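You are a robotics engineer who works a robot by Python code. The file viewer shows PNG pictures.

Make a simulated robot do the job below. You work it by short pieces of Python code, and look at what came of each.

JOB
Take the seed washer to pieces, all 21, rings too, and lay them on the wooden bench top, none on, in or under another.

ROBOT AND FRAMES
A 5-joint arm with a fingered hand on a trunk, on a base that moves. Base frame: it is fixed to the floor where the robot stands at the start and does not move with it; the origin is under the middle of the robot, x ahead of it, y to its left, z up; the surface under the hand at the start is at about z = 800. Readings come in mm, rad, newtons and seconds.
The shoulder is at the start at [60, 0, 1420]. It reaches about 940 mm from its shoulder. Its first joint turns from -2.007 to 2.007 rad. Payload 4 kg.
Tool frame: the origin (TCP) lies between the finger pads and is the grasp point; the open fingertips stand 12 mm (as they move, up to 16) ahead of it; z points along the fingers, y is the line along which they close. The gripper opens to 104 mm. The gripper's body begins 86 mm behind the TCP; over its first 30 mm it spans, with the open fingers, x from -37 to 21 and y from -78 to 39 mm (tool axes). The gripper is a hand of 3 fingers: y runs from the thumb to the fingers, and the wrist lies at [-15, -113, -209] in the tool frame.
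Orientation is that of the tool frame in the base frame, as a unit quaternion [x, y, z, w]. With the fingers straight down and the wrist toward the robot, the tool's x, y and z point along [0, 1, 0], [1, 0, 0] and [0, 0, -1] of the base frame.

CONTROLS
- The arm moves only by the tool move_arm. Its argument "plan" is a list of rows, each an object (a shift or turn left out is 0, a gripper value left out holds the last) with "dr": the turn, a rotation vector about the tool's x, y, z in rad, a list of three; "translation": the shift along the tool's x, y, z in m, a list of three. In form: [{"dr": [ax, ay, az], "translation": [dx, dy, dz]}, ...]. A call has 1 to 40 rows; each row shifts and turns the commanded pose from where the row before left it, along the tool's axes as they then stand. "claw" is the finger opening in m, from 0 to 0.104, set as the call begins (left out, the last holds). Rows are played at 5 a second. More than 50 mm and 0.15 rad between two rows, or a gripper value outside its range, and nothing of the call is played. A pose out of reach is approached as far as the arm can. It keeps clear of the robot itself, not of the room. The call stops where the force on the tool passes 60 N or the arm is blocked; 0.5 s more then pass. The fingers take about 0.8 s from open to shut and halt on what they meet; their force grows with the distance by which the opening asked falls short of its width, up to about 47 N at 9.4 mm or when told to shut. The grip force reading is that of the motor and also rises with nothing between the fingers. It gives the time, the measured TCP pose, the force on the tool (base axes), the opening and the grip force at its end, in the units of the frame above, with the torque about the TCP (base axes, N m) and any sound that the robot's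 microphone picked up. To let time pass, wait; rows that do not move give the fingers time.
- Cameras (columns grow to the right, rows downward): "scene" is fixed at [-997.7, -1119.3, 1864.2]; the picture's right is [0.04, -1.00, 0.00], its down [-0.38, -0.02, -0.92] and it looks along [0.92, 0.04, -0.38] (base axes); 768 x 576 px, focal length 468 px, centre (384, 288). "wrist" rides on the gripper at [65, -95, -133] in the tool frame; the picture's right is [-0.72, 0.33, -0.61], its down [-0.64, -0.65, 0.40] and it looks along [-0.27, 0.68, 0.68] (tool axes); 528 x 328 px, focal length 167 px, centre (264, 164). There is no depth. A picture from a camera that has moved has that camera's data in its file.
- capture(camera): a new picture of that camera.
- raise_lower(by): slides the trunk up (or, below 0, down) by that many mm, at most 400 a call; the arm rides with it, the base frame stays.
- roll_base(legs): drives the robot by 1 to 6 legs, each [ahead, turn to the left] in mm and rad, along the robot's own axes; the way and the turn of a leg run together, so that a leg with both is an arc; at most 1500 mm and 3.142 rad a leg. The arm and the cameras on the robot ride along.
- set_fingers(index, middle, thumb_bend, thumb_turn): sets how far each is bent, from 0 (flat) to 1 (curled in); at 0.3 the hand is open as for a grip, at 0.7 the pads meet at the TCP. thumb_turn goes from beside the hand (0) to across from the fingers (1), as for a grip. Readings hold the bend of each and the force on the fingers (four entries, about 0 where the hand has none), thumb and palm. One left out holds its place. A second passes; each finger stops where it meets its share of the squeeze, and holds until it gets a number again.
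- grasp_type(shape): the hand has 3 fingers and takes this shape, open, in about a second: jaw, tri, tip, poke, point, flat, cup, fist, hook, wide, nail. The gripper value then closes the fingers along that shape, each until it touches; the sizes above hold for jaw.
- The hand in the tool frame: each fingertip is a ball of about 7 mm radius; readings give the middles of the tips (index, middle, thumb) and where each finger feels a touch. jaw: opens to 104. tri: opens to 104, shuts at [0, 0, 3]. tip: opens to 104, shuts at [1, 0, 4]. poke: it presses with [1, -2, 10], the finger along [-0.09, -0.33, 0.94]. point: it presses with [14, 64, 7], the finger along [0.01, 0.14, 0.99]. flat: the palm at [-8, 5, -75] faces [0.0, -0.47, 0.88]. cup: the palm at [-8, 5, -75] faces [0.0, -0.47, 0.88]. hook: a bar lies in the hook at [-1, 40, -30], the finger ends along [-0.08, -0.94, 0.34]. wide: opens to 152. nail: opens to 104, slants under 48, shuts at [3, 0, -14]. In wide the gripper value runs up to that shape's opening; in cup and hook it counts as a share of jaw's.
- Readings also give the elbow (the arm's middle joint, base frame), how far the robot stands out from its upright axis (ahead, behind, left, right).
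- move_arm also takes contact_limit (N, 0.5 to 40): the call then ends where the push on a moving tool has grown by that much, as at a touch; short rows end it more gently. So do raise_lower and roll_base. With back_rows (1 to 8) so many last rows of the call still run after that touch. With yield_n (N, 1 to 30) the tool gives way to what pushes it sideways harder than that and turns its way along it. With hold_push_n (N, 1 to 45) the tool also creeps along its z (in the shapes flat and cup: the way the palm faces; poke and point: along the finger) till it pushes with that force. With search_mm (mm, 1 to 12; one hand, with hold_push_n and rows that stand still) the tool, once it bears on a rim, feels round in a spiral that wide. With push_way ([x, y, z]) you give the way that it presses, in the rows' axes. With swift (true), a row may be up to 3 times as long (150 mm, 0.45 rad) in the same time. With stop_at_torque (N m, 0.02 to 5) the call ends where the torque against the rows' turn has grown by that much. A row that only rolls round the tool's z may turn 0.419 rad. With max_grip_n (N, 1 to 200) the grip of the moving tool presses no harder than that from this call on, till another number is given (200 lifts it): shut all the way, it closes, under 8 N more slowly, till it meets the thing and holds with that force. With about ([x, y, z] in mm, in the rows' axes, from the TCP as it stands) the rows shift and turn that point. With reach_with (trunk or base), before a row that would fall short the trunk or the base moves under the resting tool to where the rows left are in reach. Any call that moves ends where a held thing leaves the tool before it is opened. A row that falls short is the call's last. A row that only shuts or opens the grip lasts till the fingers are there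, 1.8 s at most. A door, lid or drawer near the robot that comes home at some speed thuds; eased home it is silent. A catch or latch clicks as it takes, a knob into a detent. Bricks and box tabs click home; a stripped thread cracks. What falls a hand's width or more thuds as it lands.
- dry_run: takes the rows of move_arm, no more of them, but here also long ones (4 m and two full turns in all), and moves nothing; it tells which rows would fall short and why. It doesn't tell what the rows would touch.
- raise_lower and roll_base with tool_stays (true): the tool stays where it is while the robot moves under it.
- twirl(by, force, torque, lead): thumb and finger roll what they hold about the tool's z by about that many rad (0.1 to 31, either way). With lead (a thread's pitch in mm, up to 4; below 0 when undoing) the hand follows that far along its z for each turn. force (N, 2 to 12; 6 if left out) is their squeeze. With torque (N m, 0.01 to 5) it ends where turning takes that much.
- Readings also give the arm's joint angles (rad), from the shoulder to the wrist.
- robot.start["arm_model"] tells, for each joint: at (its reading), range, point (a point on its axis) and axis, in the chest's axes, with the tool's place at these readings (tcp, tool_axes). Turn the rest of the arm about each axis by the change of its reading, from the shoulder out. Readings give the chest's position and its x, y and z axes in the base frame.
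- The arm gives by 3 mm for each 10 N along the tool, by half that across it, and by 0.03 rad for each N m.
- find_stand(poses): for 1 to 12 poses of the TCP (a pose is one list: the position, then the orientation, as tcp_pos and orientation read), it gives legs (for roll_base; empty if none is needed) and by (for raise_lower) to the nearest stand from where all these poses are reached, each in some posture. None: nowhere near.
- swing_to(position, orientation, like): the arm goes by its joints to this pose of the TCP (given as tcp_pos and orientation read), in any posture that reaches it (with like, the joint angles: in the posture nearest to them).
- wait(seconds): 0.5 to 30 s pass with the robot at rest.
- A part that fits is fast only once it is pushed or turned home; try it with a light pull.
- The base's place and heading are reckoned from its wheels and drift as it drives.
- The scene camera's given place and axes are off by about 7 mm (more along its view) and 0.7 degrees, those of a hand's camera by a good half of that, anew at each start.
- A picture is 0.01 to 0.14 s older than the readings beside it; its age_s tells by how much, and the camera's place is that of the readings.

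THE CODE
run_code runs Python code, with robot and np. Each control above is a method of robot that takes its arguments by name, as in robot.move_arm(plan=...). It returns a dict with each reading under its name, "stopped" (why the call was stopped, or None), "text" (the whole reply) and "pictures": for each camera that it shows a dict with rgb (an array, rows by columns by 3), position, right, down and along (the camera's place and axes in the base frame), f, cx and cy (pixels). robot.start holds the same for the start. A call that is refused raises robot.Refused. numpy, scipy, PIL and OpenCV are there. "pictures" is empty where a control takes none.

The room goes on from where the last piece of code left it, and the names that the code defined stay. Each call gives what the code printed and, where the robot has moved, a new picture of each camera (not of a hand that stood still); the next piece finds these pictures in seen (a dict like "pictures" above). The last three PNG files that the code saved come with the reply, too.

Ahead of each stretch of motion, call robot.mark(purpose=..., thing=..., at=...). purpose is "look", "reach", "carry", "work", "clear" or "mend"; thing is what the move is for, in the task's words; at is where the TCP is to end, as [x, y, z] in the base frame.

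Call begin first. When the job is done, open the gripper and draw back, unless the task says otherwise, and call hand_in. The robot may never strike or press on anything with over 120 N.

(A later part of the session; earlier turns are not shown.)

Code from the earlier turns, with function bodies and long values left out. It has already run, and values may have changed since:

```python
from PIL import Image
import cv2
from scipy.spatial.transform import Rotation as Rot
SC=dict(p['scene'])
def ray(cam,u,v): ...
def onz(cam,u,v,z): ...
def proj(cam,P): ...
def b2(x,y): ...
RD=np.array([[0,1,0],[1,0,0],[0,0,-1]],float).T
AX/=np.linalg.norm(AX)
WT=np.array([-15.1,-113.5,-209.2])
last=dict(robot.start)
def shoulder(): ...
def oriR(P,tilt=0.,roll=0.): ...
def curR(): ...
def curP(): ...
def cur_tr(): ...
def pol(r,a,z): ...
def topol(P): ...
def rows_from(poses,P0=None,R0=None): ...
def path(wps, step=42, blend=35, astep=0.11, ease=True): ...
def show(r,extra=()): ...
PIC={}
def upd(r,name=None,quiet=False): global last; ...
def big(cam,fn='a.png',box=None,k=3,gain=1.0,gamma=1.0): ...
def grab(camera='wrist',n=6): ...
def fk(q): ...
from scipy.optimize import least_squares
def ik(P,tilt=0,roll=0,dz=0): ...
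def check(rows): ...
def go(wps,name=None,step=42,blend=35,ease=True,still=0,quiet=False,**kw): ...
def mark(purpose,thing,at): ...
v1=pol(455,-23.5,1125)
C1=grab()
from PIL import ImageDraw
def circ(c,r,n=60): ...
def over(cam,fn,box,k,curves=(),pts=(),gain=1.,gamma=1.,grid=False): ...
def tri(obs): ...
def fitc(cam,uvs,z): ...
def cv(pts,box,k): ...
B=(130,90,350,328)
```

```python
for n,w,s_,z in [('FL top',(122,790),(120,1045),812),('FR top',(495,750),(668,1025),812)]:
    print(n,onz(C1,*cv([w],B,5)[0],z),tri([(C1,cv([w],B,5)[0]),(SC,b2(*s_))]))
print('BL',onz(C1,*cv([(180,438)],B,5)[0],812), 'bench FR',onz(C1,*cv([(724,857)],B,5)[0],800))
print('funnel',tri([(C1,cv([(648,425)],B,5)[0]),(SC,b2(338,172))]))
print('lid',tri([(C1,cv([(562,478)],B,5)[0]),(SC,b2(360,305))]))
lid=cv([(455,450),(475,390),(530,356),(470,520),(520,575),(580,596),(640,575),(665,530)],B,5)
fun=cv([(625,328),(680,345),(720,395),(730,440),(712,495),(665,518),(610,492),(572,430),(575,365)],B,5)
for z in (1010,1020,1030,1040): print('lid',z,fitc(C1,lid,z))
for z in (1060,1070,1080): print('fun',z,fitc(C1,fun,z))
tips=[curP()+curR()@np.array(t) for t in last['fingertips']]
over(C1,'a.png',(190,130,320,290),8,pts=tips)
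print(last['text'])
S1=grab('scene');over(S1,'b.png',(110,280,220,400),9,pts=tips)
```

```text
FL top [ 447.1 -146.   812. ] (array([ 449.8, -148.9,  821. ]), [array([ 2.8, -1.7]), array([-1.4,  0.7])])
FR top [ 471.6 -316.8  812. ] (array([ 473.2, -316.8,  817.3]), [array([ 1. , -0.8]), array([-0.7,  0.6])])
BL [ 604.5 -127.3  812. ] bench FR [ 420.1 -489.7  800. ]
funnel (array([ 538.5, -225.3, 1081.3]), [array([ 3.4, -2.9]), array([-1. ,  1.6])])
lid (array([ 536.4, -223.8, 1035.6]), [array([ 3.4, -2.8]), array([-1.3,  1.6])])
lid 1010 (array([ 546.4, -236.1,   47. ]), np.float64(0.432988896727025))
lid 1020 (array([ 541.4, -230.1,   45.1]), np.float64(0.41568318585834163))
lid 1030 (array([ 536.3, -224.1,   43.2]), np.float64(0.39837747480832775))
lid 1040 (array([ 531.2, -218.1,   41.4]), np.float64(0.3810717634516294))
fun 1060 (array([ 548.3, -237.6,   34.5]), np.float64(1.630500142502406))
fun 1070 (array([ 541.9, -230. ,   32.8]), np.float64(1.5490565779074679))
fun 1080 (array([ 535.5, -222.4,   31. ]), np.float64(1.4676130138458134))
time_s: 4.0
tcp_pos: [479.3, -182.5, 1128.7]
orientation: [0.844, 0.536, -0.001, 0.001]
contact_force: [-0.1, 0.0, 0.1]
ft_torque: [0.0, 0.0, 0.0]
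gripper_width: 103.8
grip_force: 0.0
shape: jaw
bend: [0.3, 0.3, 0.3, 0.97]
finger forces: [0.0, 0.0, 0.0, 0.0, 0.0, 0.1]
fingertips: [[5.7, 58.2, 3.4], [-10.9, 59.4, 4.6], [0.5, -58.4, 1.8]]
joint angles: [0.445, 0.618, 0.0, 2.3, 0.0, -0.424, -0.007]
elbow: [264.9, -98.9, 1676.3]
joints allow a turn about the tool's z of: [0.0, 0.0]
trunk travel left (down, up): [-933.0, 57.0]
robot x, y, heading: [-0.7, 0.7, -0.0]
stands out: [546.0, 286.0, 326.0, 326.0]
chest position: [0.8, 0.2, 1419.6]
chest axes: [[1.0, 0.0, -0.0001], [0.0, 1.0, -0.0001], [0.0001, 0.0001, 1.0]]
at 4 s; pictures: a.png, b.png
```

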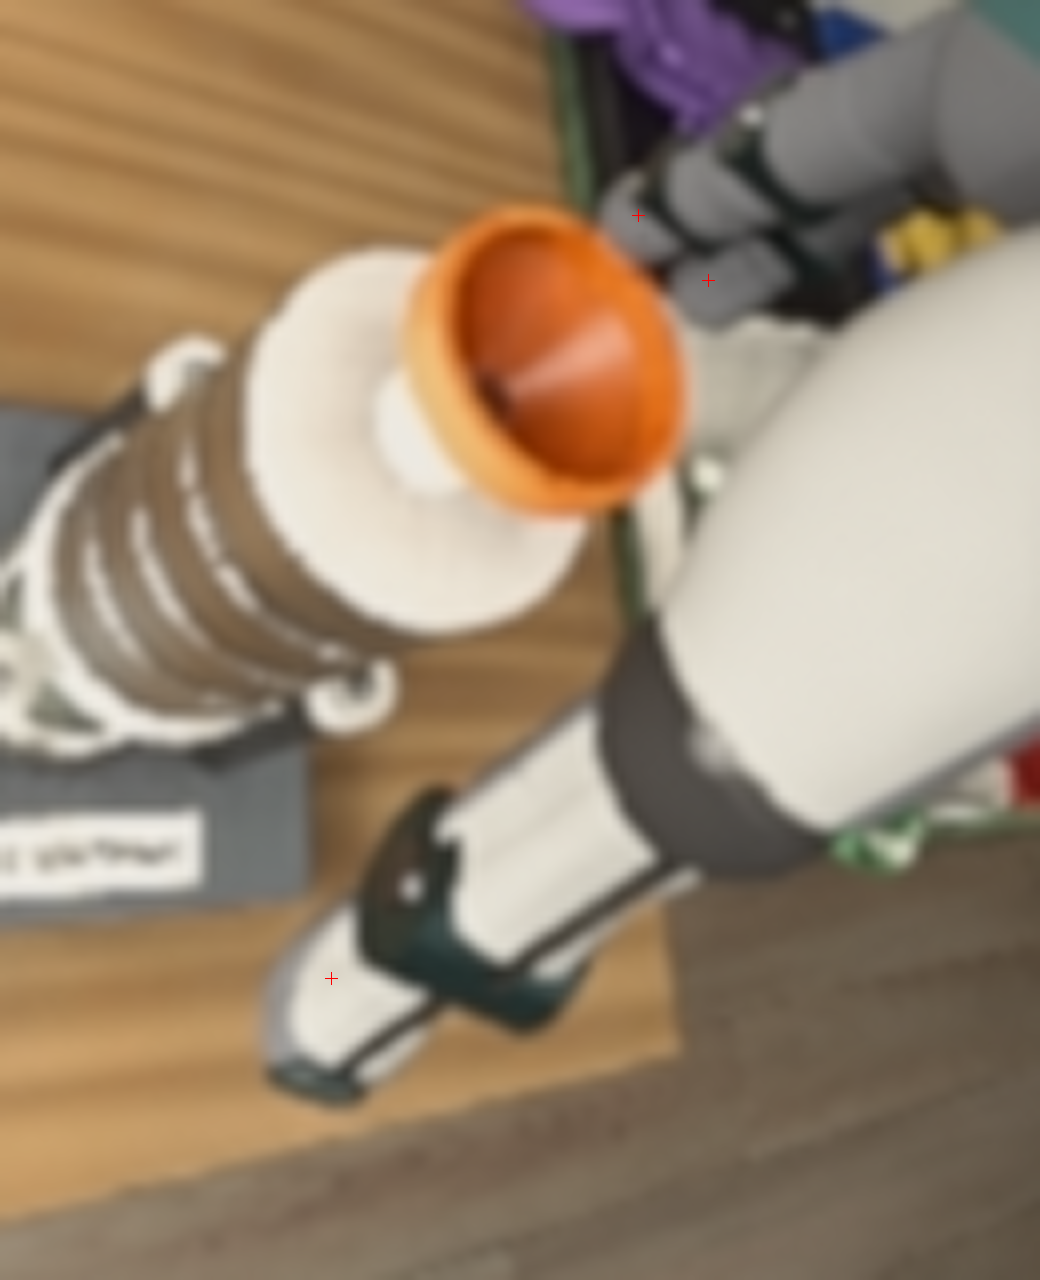

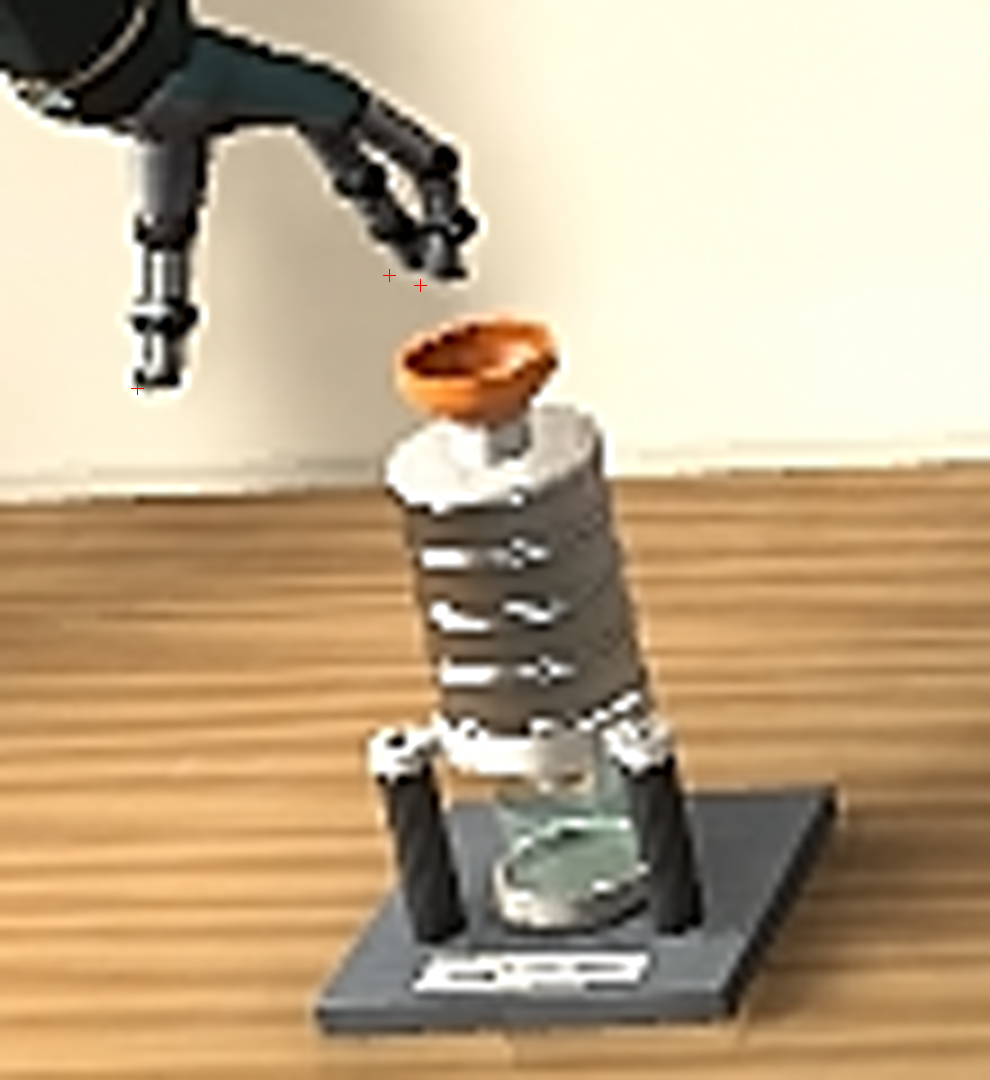

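```python
def fixS(c):
    c=dict(c);c['cx']=384+2.3;c['cy']=288-2.0;return c
SC=fixS(SC);S1=fixS(S1)
for n,w,s_,z in [('FL top',(122,790),(120,1045),812),('FR top',(495,750),(668,1025),812)]:
    print(n,tri([(C1,cv([w],B,5)[0]),(SC,b2(*s_))]))
print('funnel',tri([(C1,cv([(652,422)],B,5)[0]),(SC,b2(338,172))]))
print('lid',tri([(C1,cv([(562,478)],B,5)[0]),(SC,b2(360,305))]))
ax=np.array([537,-224.5])
cs=[circ([*ax,1077],31),circ([*ax,1067],31),circ([*ax,1029],43),circ([*ax,1000],42),circ([*ax,975],42),circ([*ax,950],42),circ([*ax,925],42)]
over(C1,'a.png',(160,140,290,260),9,cs)
over(S1,'b.png',(135,305,215,400),12,cs)
```

```text
FL top (array([ 447.1, -145.7,  816.5]), [array([ 0.2, -0.1]), array([-0.1,  0.1])])
FR top (array([ 469.8, -313.5,  814.9]), [array([-0.7,  0.6]), array([ 0.5, -0.3])])
funnel (array([ 534.4, -221.8, 1080.6]), [array([ 0.5, -0.4]), array([-0.1,  0.3])])
lid (array([ 532.4, -220.2, 1033.9]), [array([ 1. , -0.8]), array([-0.4,  0.5])])
at 4 s; pictures: a.png, b.png
```

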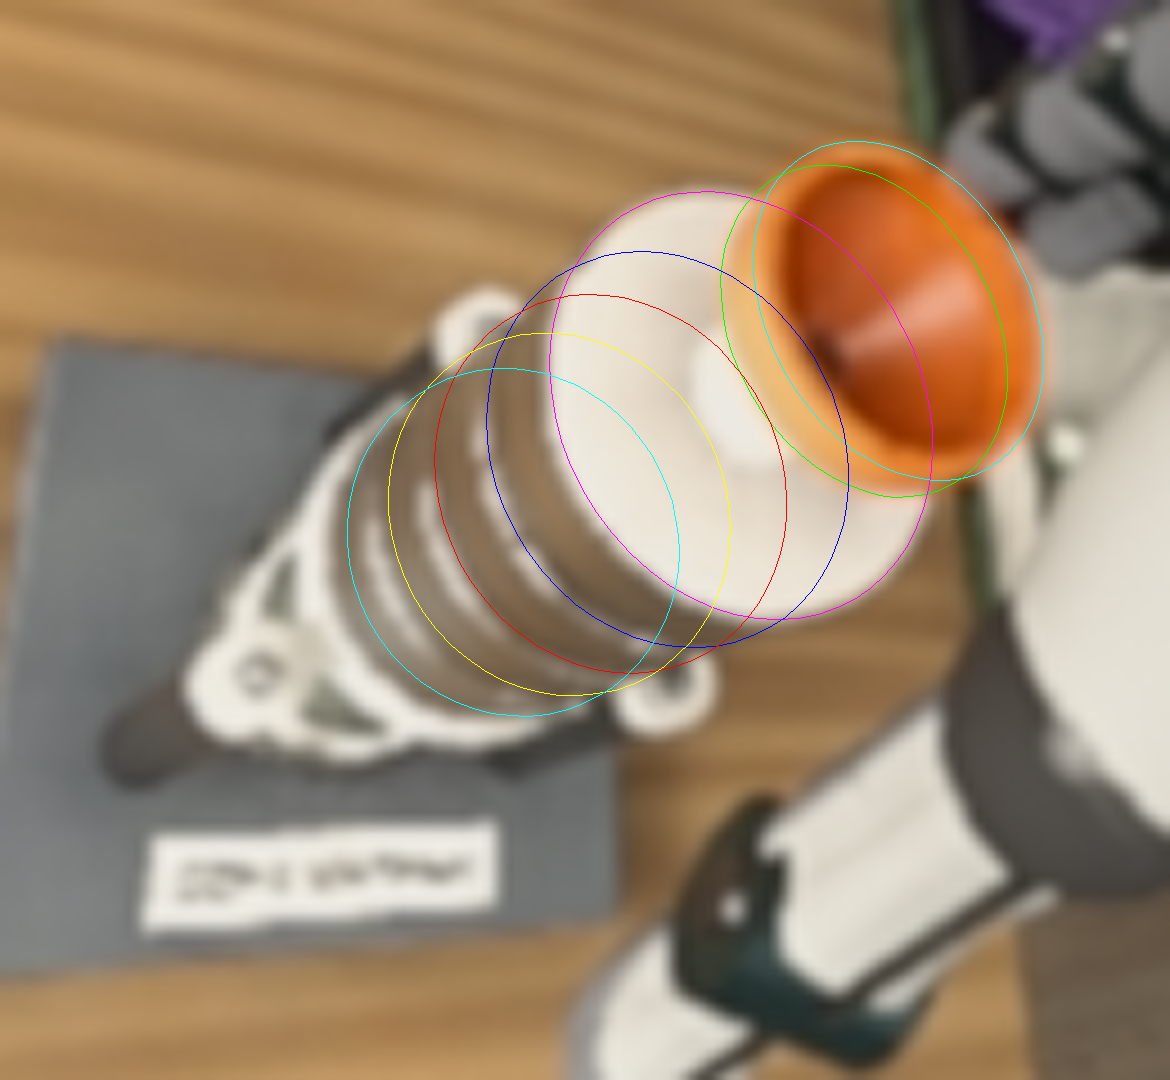

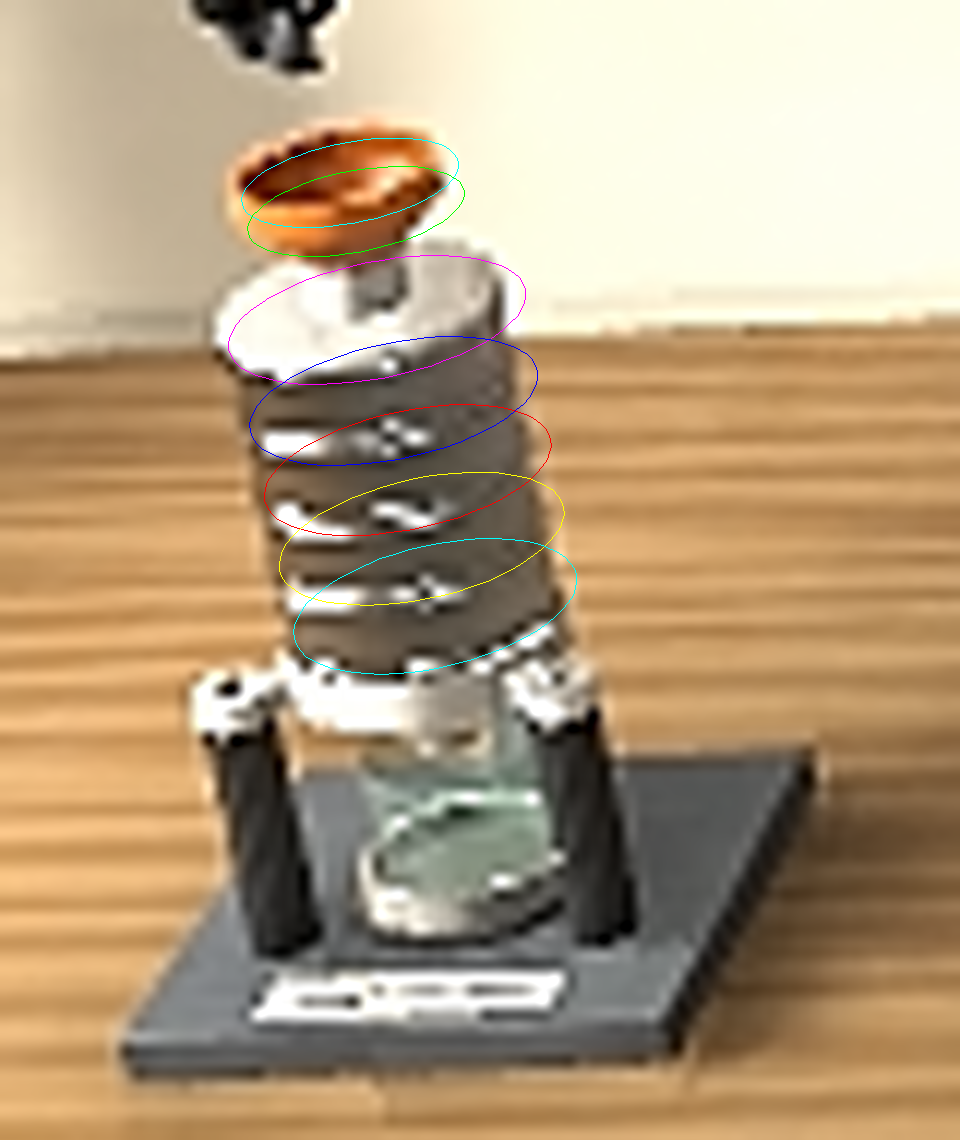

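```python
ax=np.array([534.,-221.])
def gp(xy,z,dx=1.5,dy=0):
    P=np.array([xy[0],xy[1],z],float);R=oriR(P);return P+R@np.array([dx,dy,0])
g=gp(ax,1077)
mark('reach','funnel',g)
go([gp(ax,1122),g],claw=0.086,blend=25,step=30)
C2=grab();
cs=[circ([*ax,1081],30),circ([*ax,1071],30),circ([*ax,1034],42)]
over(C2,'a.png',(180,130,330,290),7,cs)
S2=fixS(grab('scene'));over(S2,'b.png',(125,280,215,370),11,cs);print(g)
```

```text
{'stopped': None, 'tcp_pos': [533.3, -222.0, 1074.3], 'contact_force': [0.1, 0.0, 0.0], 'ft_torque': [0.01, -0.03, -0.02], 'gripper_width': 86.4, 'grip_force': 0.0, 'finger forces': [0.0, 0.0, 0.0, 0.0, 0.0, 0.1]}
[ 534.7 -219.7 1077. ]
at 6 s; pictures: scene, wrist, a.png, b.png
```

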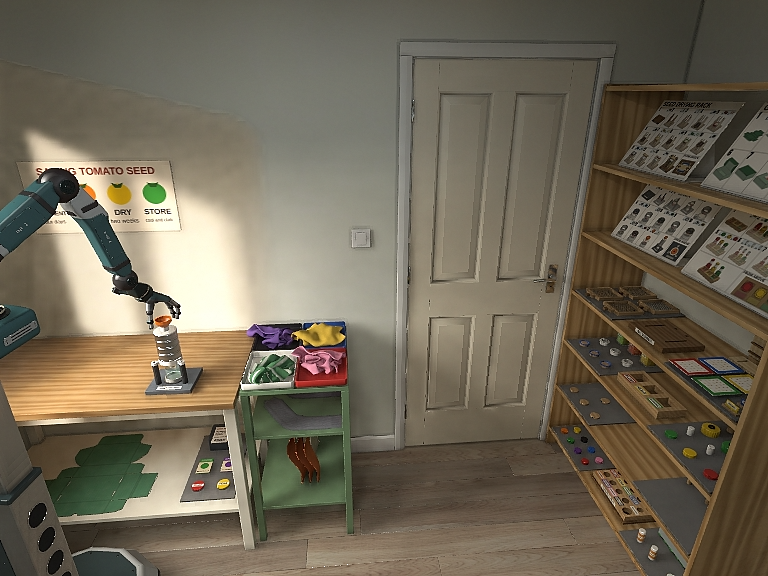

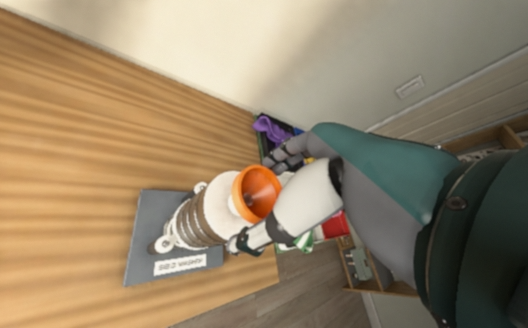

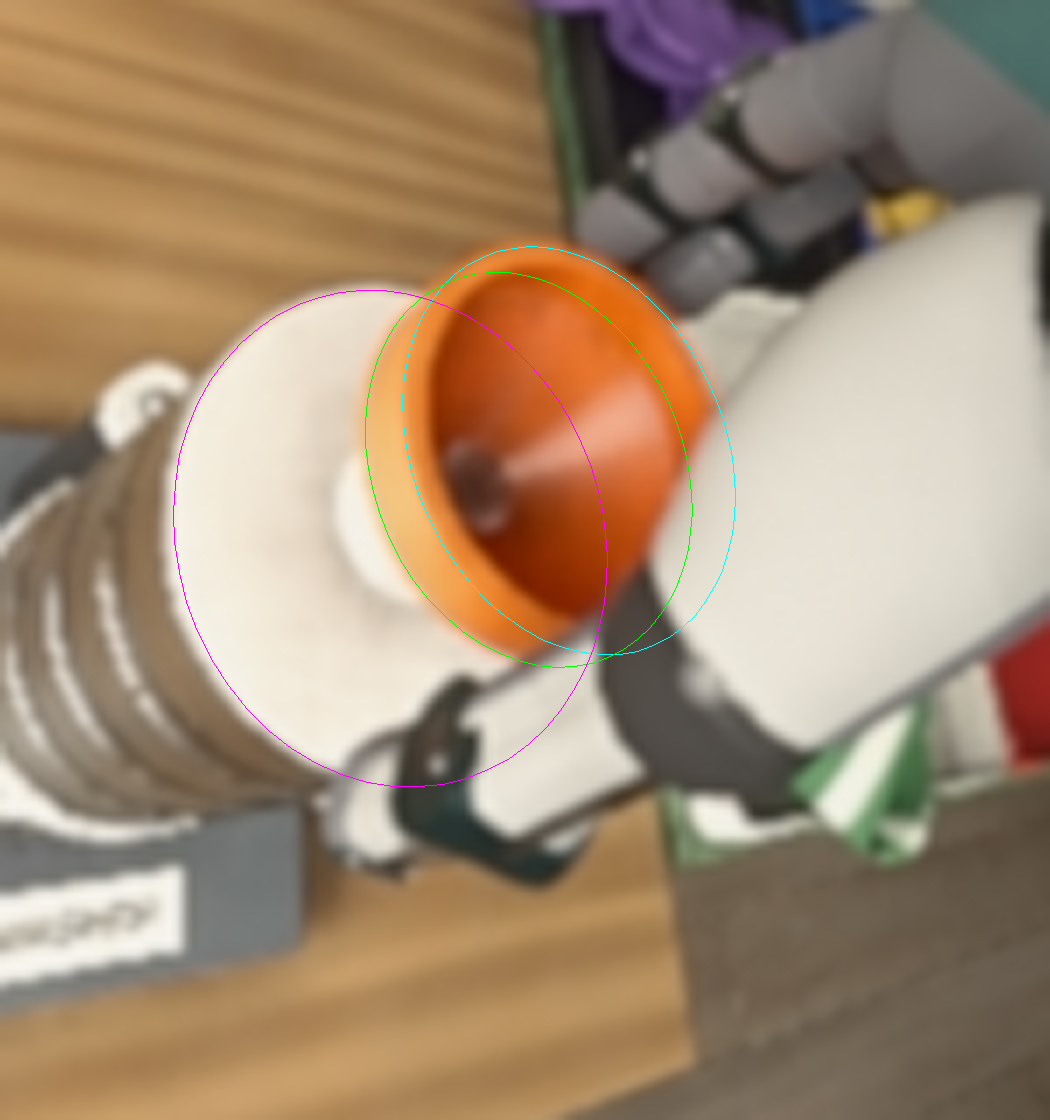

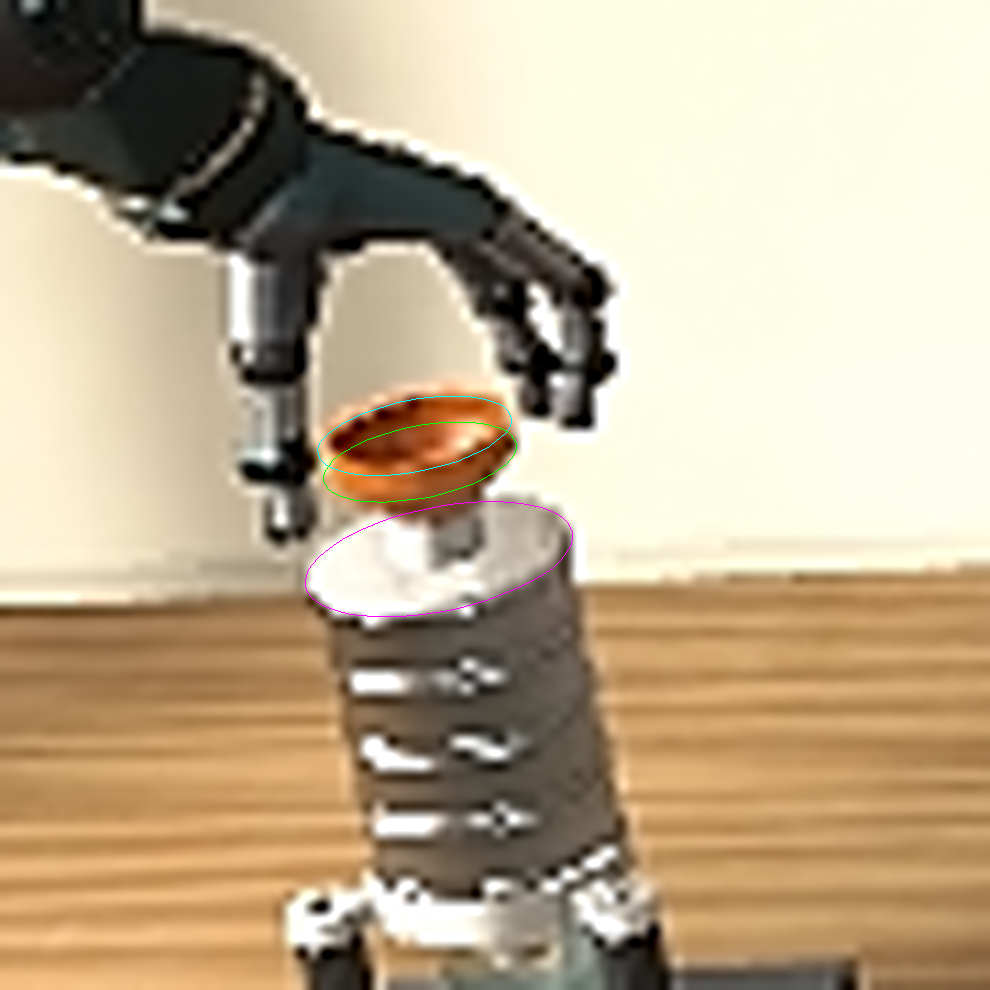

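```python
def rep(r):
    for l in r['text'].split('\n'):
        k=l.split(':')[0]
        if k not in ('time_s','tcp_pos','orientation','contact_force','ft_torque','gripper_width','grip_force','shape','bend','finger forces','fingertips','joint angles','elbow','trunk travel left (down, up)','robot x, y, heading','stands out','chest position','chest axes',"joints allow a turn about the tool's z of"): print('  !!',l)
def go(wps,step=42,blend=35,ease=True,still=0,quiet=False,**kw):
    rows=path(wps,step,blend,ease=ease)+[{'translation':[0,0,0]}]*still
    check(rows)
    r=upd(robot.move_arm(plan=rows,**kw),None,quiet);rep(r);return r
def hold(n=1,**kw):
    r=upd(robot.move_arm(plan=[{'translation':[0,0,0]}]*n,**kw));rep(r);return r
def up(dz,step=4,**kw):
    P=curP();return go([[P[0],P[1],P[2]+dz,*cur_tr()]],step=step,ease=False,**kw)
mark('reach','funnel',g)
go([g],claw=0.0,max_grip_n=14,still=4)
print(last['fingertips'])
mark('work','funnel',g+[0,0,12])
up(12,step=3,contact_limit=8)
C=grab();over(C,'a.png',(180,130,330,290),7,[circ([*ax,1034],42)])
S2=fixS(grab('scene'));over(S2,'b.png',(125,280,215,370),11,[circ([*ax,1034],42)])
```

```text
{'stopped': None, 'tcp_pos': [533.9, -218.3, 1077.9], 'contact_force': [0.4, -0.4, 0.0], 'ft_torque': [-0.01, -0.02, -0.01], 'gripper_width': 56.9, 'grip_force': 0.1, 'finger forces': [0.0, 1.4, 0.1, 0.0, 1.2, 0.0]}
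  !! mean force: [0.25, 0.05, -0.1]
  !! touch: [-, [-10.5, 27.4, 3.4], [-0.9, -29.6, 3.3]]
[[6.5, 36.2, 3.9], [-11.8, 32.3, 4.8], [1.2, -36.5, 2.8]]
{'stopped': None, 'tcp_pos': [534.6, -217.3, 1089.4], 'contact_force': [0.3, 0.2, 0.1], 'ft_torque': [-0.02, 0.01, 0.0], 'gripper_width': 49.7, 'grip_force': 14.0, 'finger forces': [8.3, 5.3, 0.0, 0.0, 13.6, 0.1]}
  !! touch: [[5.2, 26.9, 4.0], [-10.5, 25.7, 3.4], [-1.4, -28.8, 2.6]]
at 8 s; pictures: scene, wrist, a.png, b.png
```

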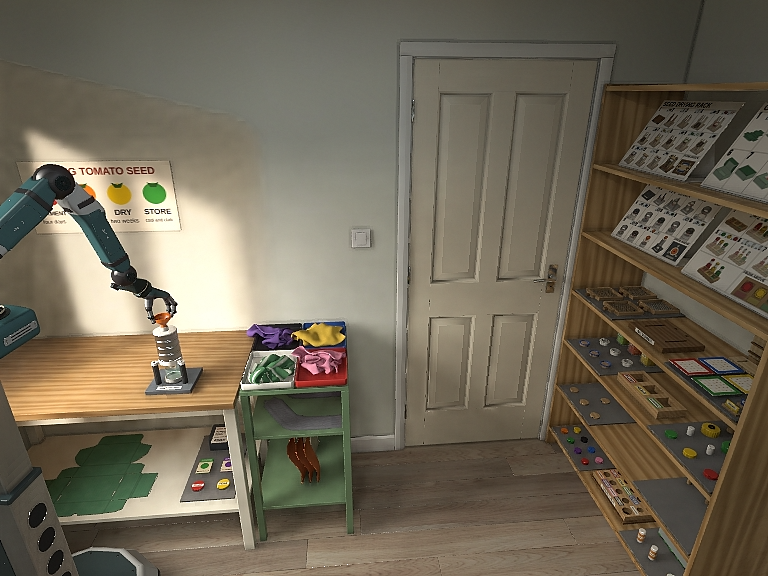

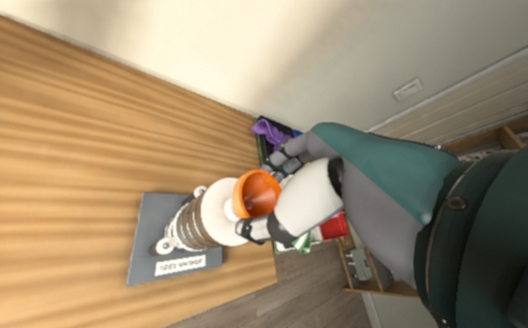

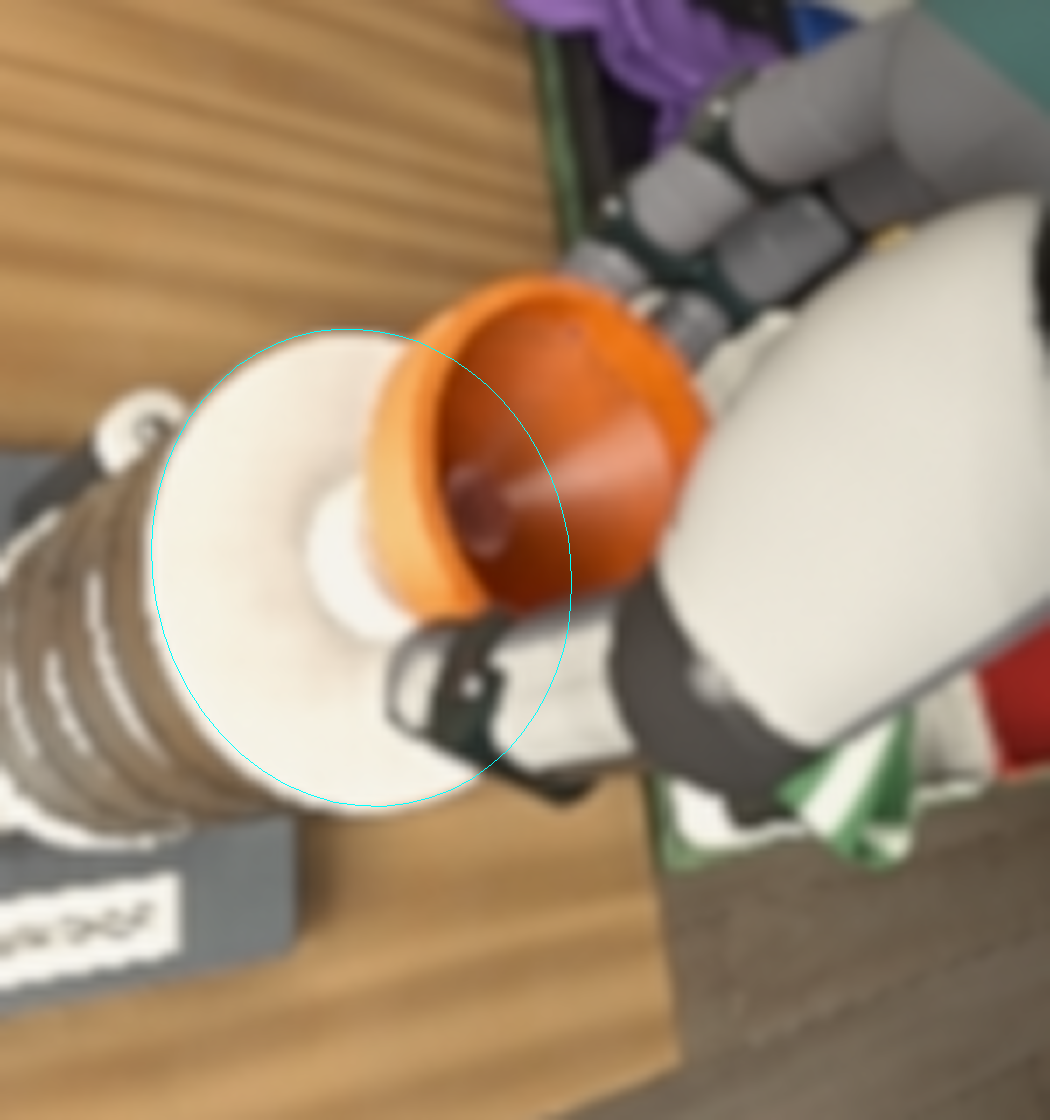

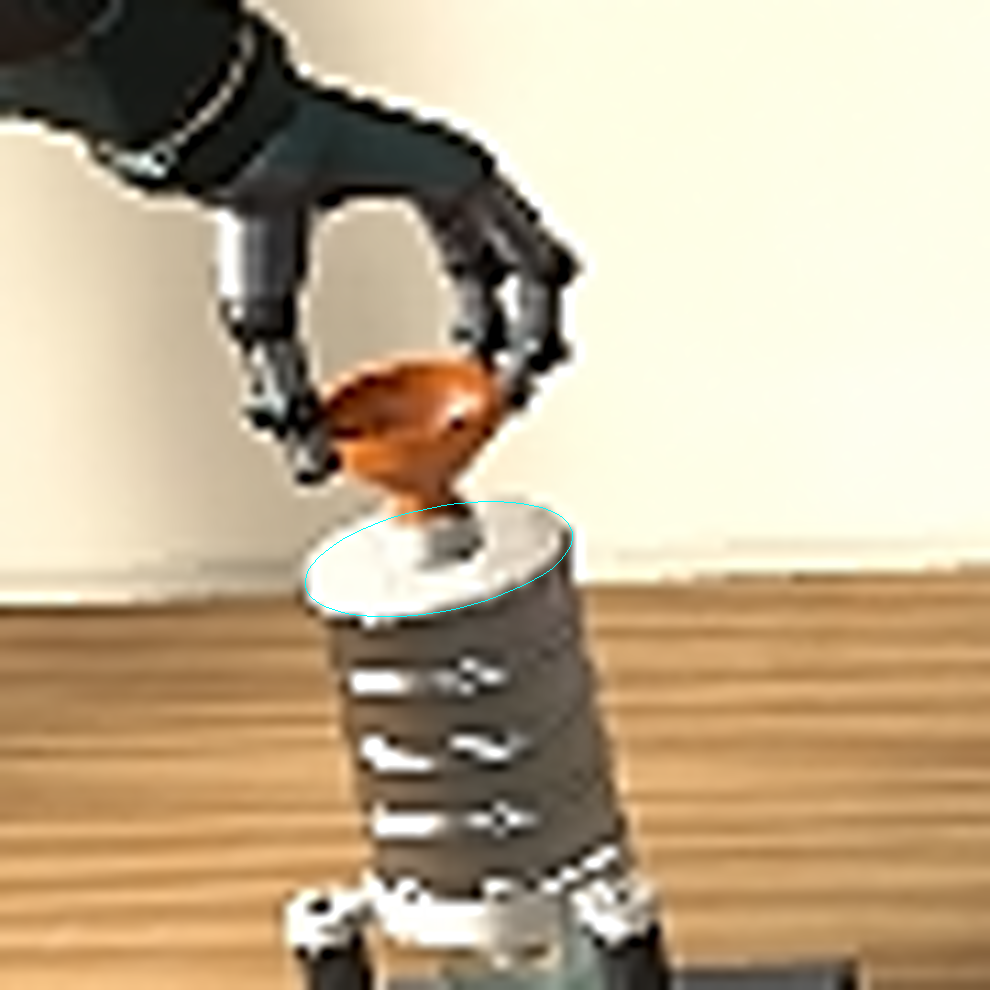

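```python
def side(theta,sgn=1):
    # (tilt, roll) with tool y level and z leaning theta from the vertical; sgn=1: tool x up
    def f(x):
        M=Rot.from_rotvec([0,-x[0],0]).as_matrix()@RD@Rot.from_rotvec(AX*x[1]).as_matrix()
        return [M[2,1],M[2,0]-sgn*np.sin(theta),M[2,2]+np.cos(theta)]
    best=min((least_squares(f,[0.3,s*0.8]) for s in(1,-1)),key=lambda s:s.cost);return best.x
np.set_printoptions(precision=2,suppress=True)
for th in (30,45,55,62,90):
    t=side(np.radians(th));P=pol(600,50,835);print(th,t,ik(P,*t),oriR(P,*t)[:,2],P+oriR(P,*t)@WT)
P=curP();m=pol(540,-3,1050)
mark('carry','funnel',pol(600,50,835))
go([[P[0],P[1],1140],pol(530,-13,1135),m],blend=25)
C=grab();big(C,'a.png',(180,130,330,290),7)
S2=fixS(grab('scene'));u,v=proj(S2,curP()).astype(int);bx=(u-35,v-35,u+35,v+35)
over(S2,'b.png',bx,14,pts=[curP()+curR()@[0,0,z] for z in (0,20,40,60)])
over(C,'a.png',(180,130,330,290),7,pts=[curP()+curR()@[0,0,z] for z in (0,20,40,60)])
```

```text
30 [0.16 0.76] ([-0.81, 1.67, 1.28, -0.61, 0.76], np.float64(0.0)) [-0.11  0.49 -0.87] [ 362.31  319.54 1008.62]
45 [0.32 1.03] ([-0.81, 1.76, 1.26, -0.85, 1.03], np.float64(0.0)) [-0.04  0.71 -0.71] [341.78 295.15 972.25]
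55 [0.45 1.17] ([-0.81, 1.85, 1.19, -0.99, 1.17], np.float64(0.0)) [ 0.02  0.82 -0.57] [329.48 281.92 942.62]
62 [0.54 1.26] ([-0.81, 1.92, 1.12, -1.09, 1.26], np.float64(0.0)) [ 0.05  0.88 -0.47] [322.34 274.59 919.88]
90 [0.93 1.57] ([-0.81, 2.49, 0.21, -1.12, 1.57], np.float64(2.8)) [ 0.11  0.99 -0.  ] [310.27 264.51 819.9 ]
{'stopped': 'stopped in row 8: the held thing left the tool; the commanded pose is now the measured one', 'tcp_pos': [599.1, -29.3, 1050.0], 'contact_force': [-0.9, 0.1, -0.1], 'ft_torque': [0.02, 0.01, -0.02], 'gripper_width': 20.7, 'grip_force': 0.0, 'finger forces': [0.0, 0.0, 0.0, 0.0, 0.0, 0.1]}
heard thud
  !! heard: thud
  !! stopped in row 8: the held thing left the tool; the commanded pose is now the measured one
at 11 s; pictures: scene, wrist, b.png, a.png
```

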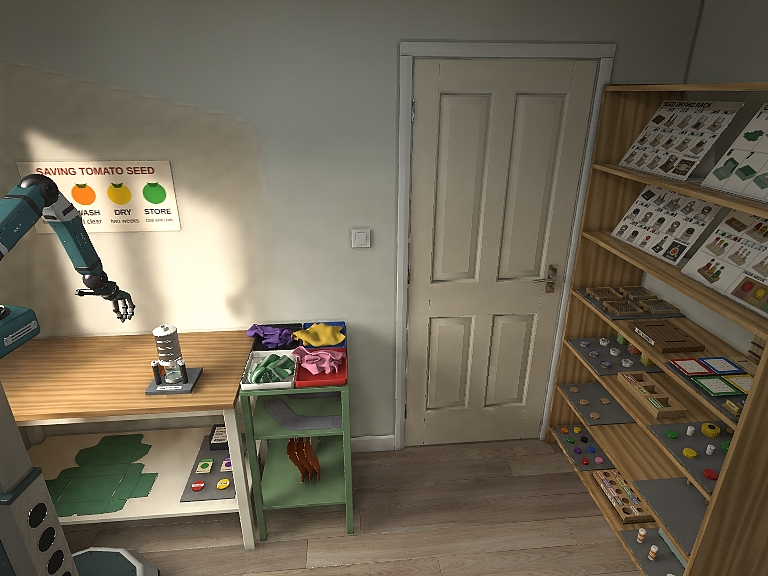

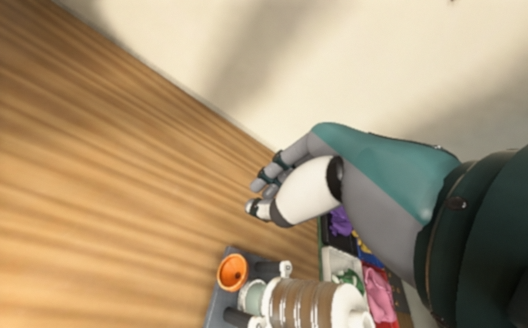

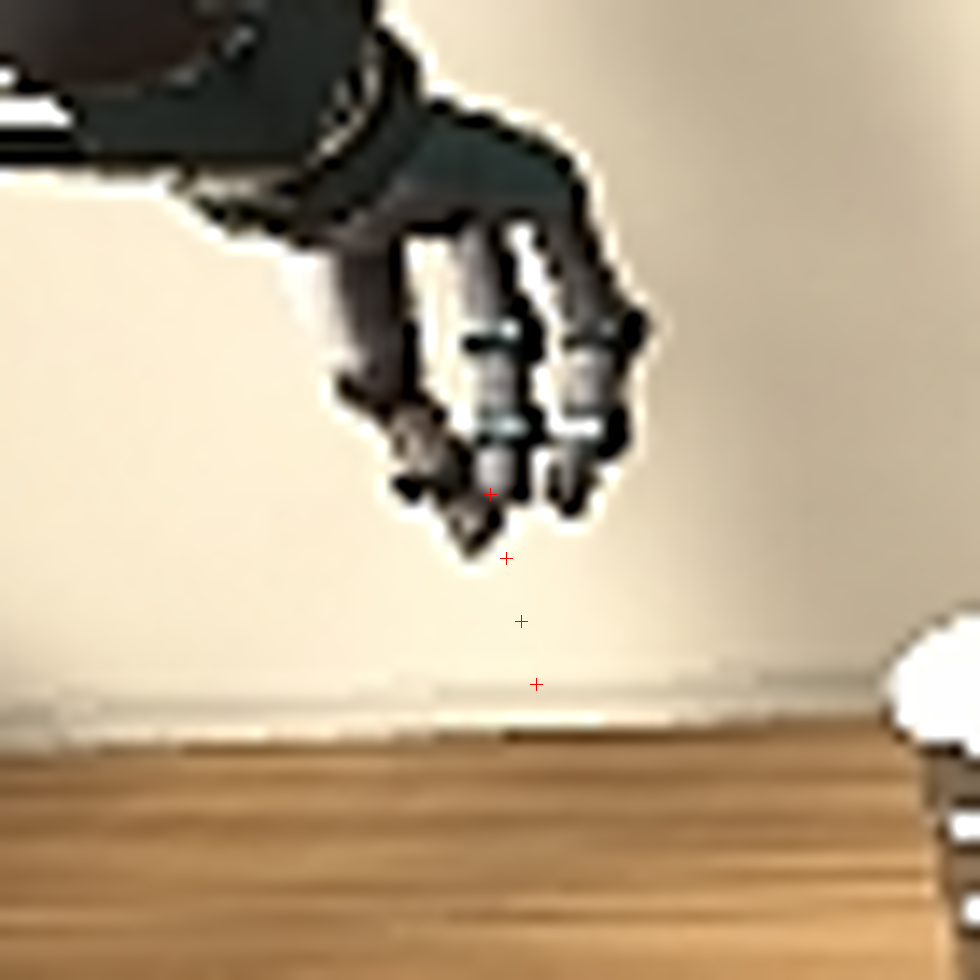

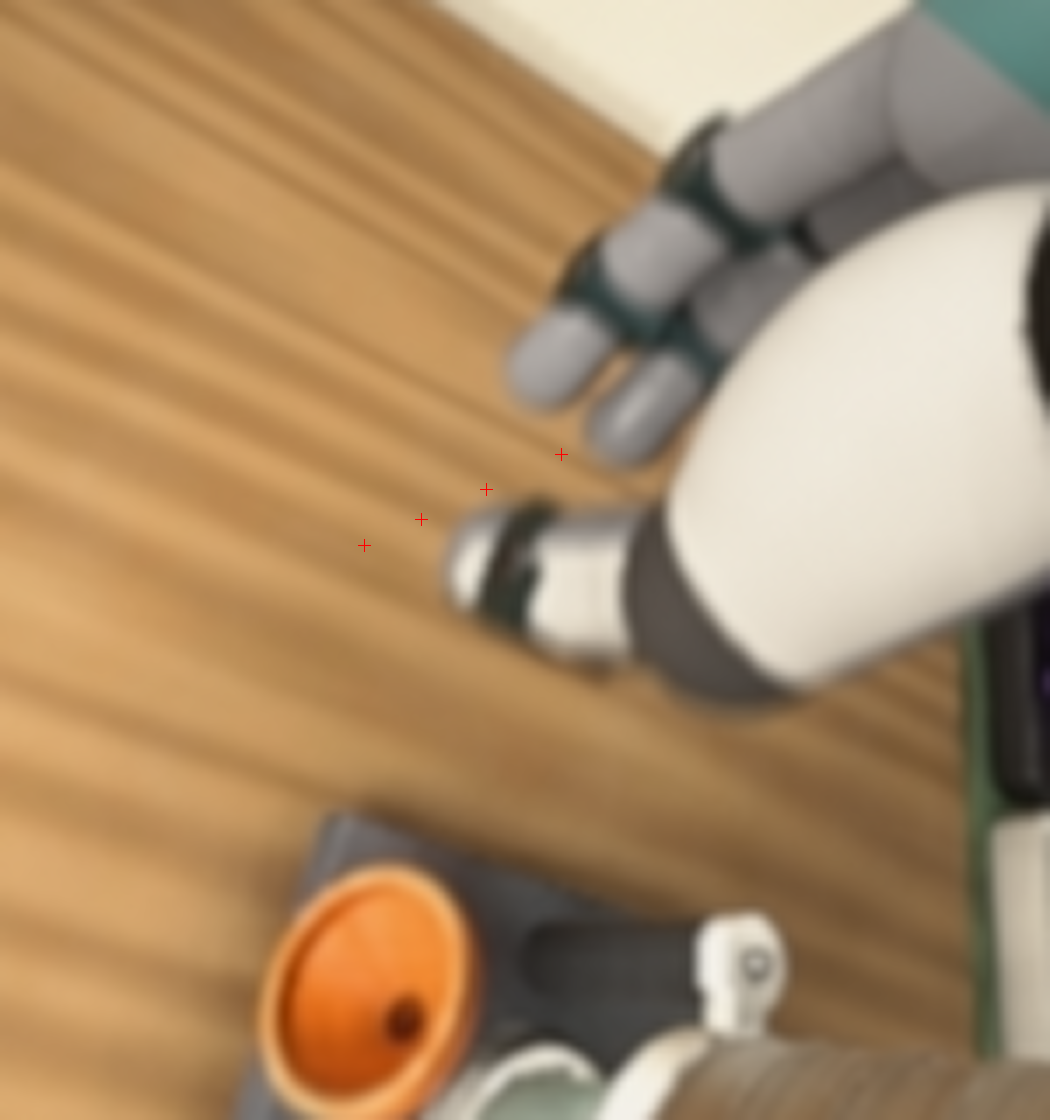

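```python
C3=grab();S3=fixS(grab('scene'))
over(C3,'a.png',(190,230,400,328),7,[circ([*ax,1034],42)])
over(S3,'b.png',(135,305,215,400),12,[circ([*ax,1034],42)])
```

```text
at 11 s; pictures: a.png, b.png
```

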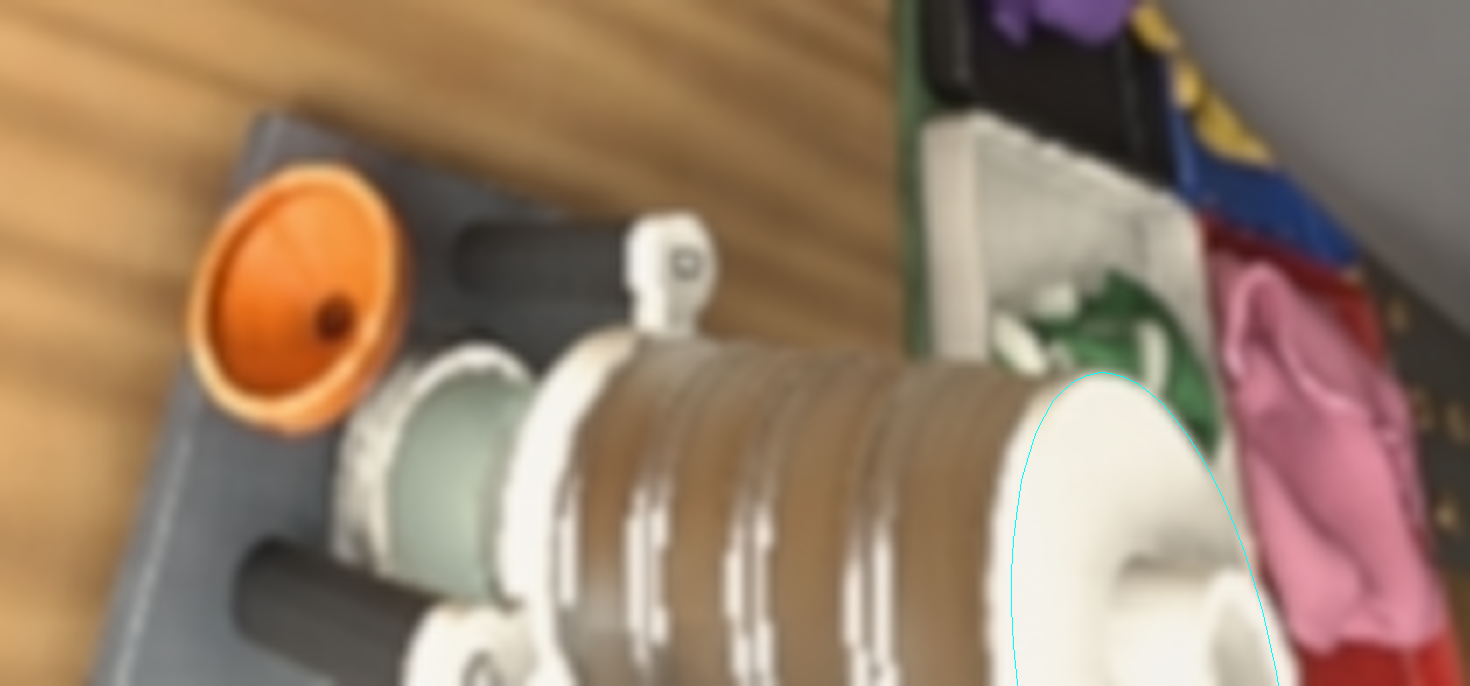

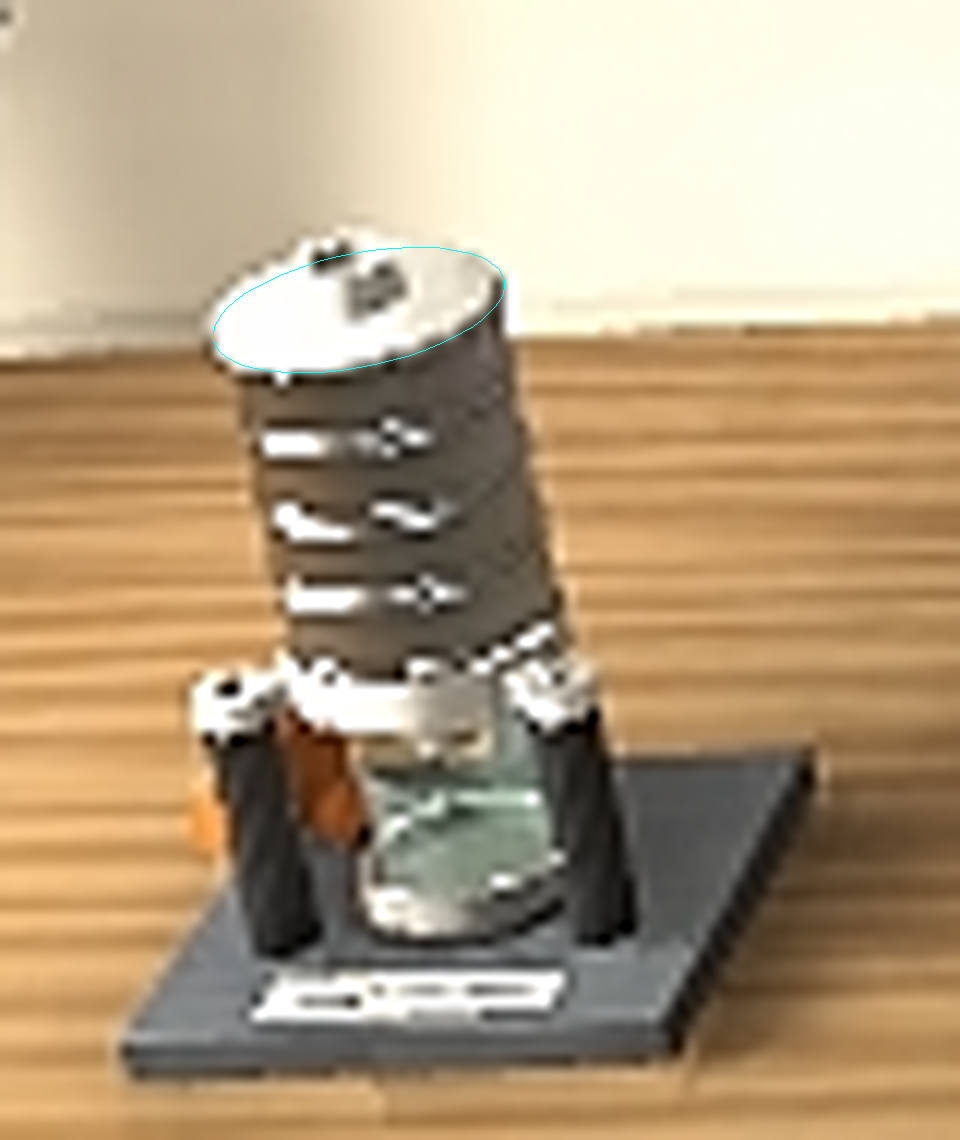

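```python
cs=[circ([*ax,1034],42),circ([*ax,1034],13),circ([*ax,1052],13)]
over(C3,'a.png',(300,260,400,328),12,cs,gamma=3)
over(S3,'b.png',(145,315,185,345),24,cs,gamma=3)
over(C1,'c.png',(210,150,290,220),12,cs,gamma=3)
```

```text
at 11 s; pictures: a.png, b.png, c.png
```

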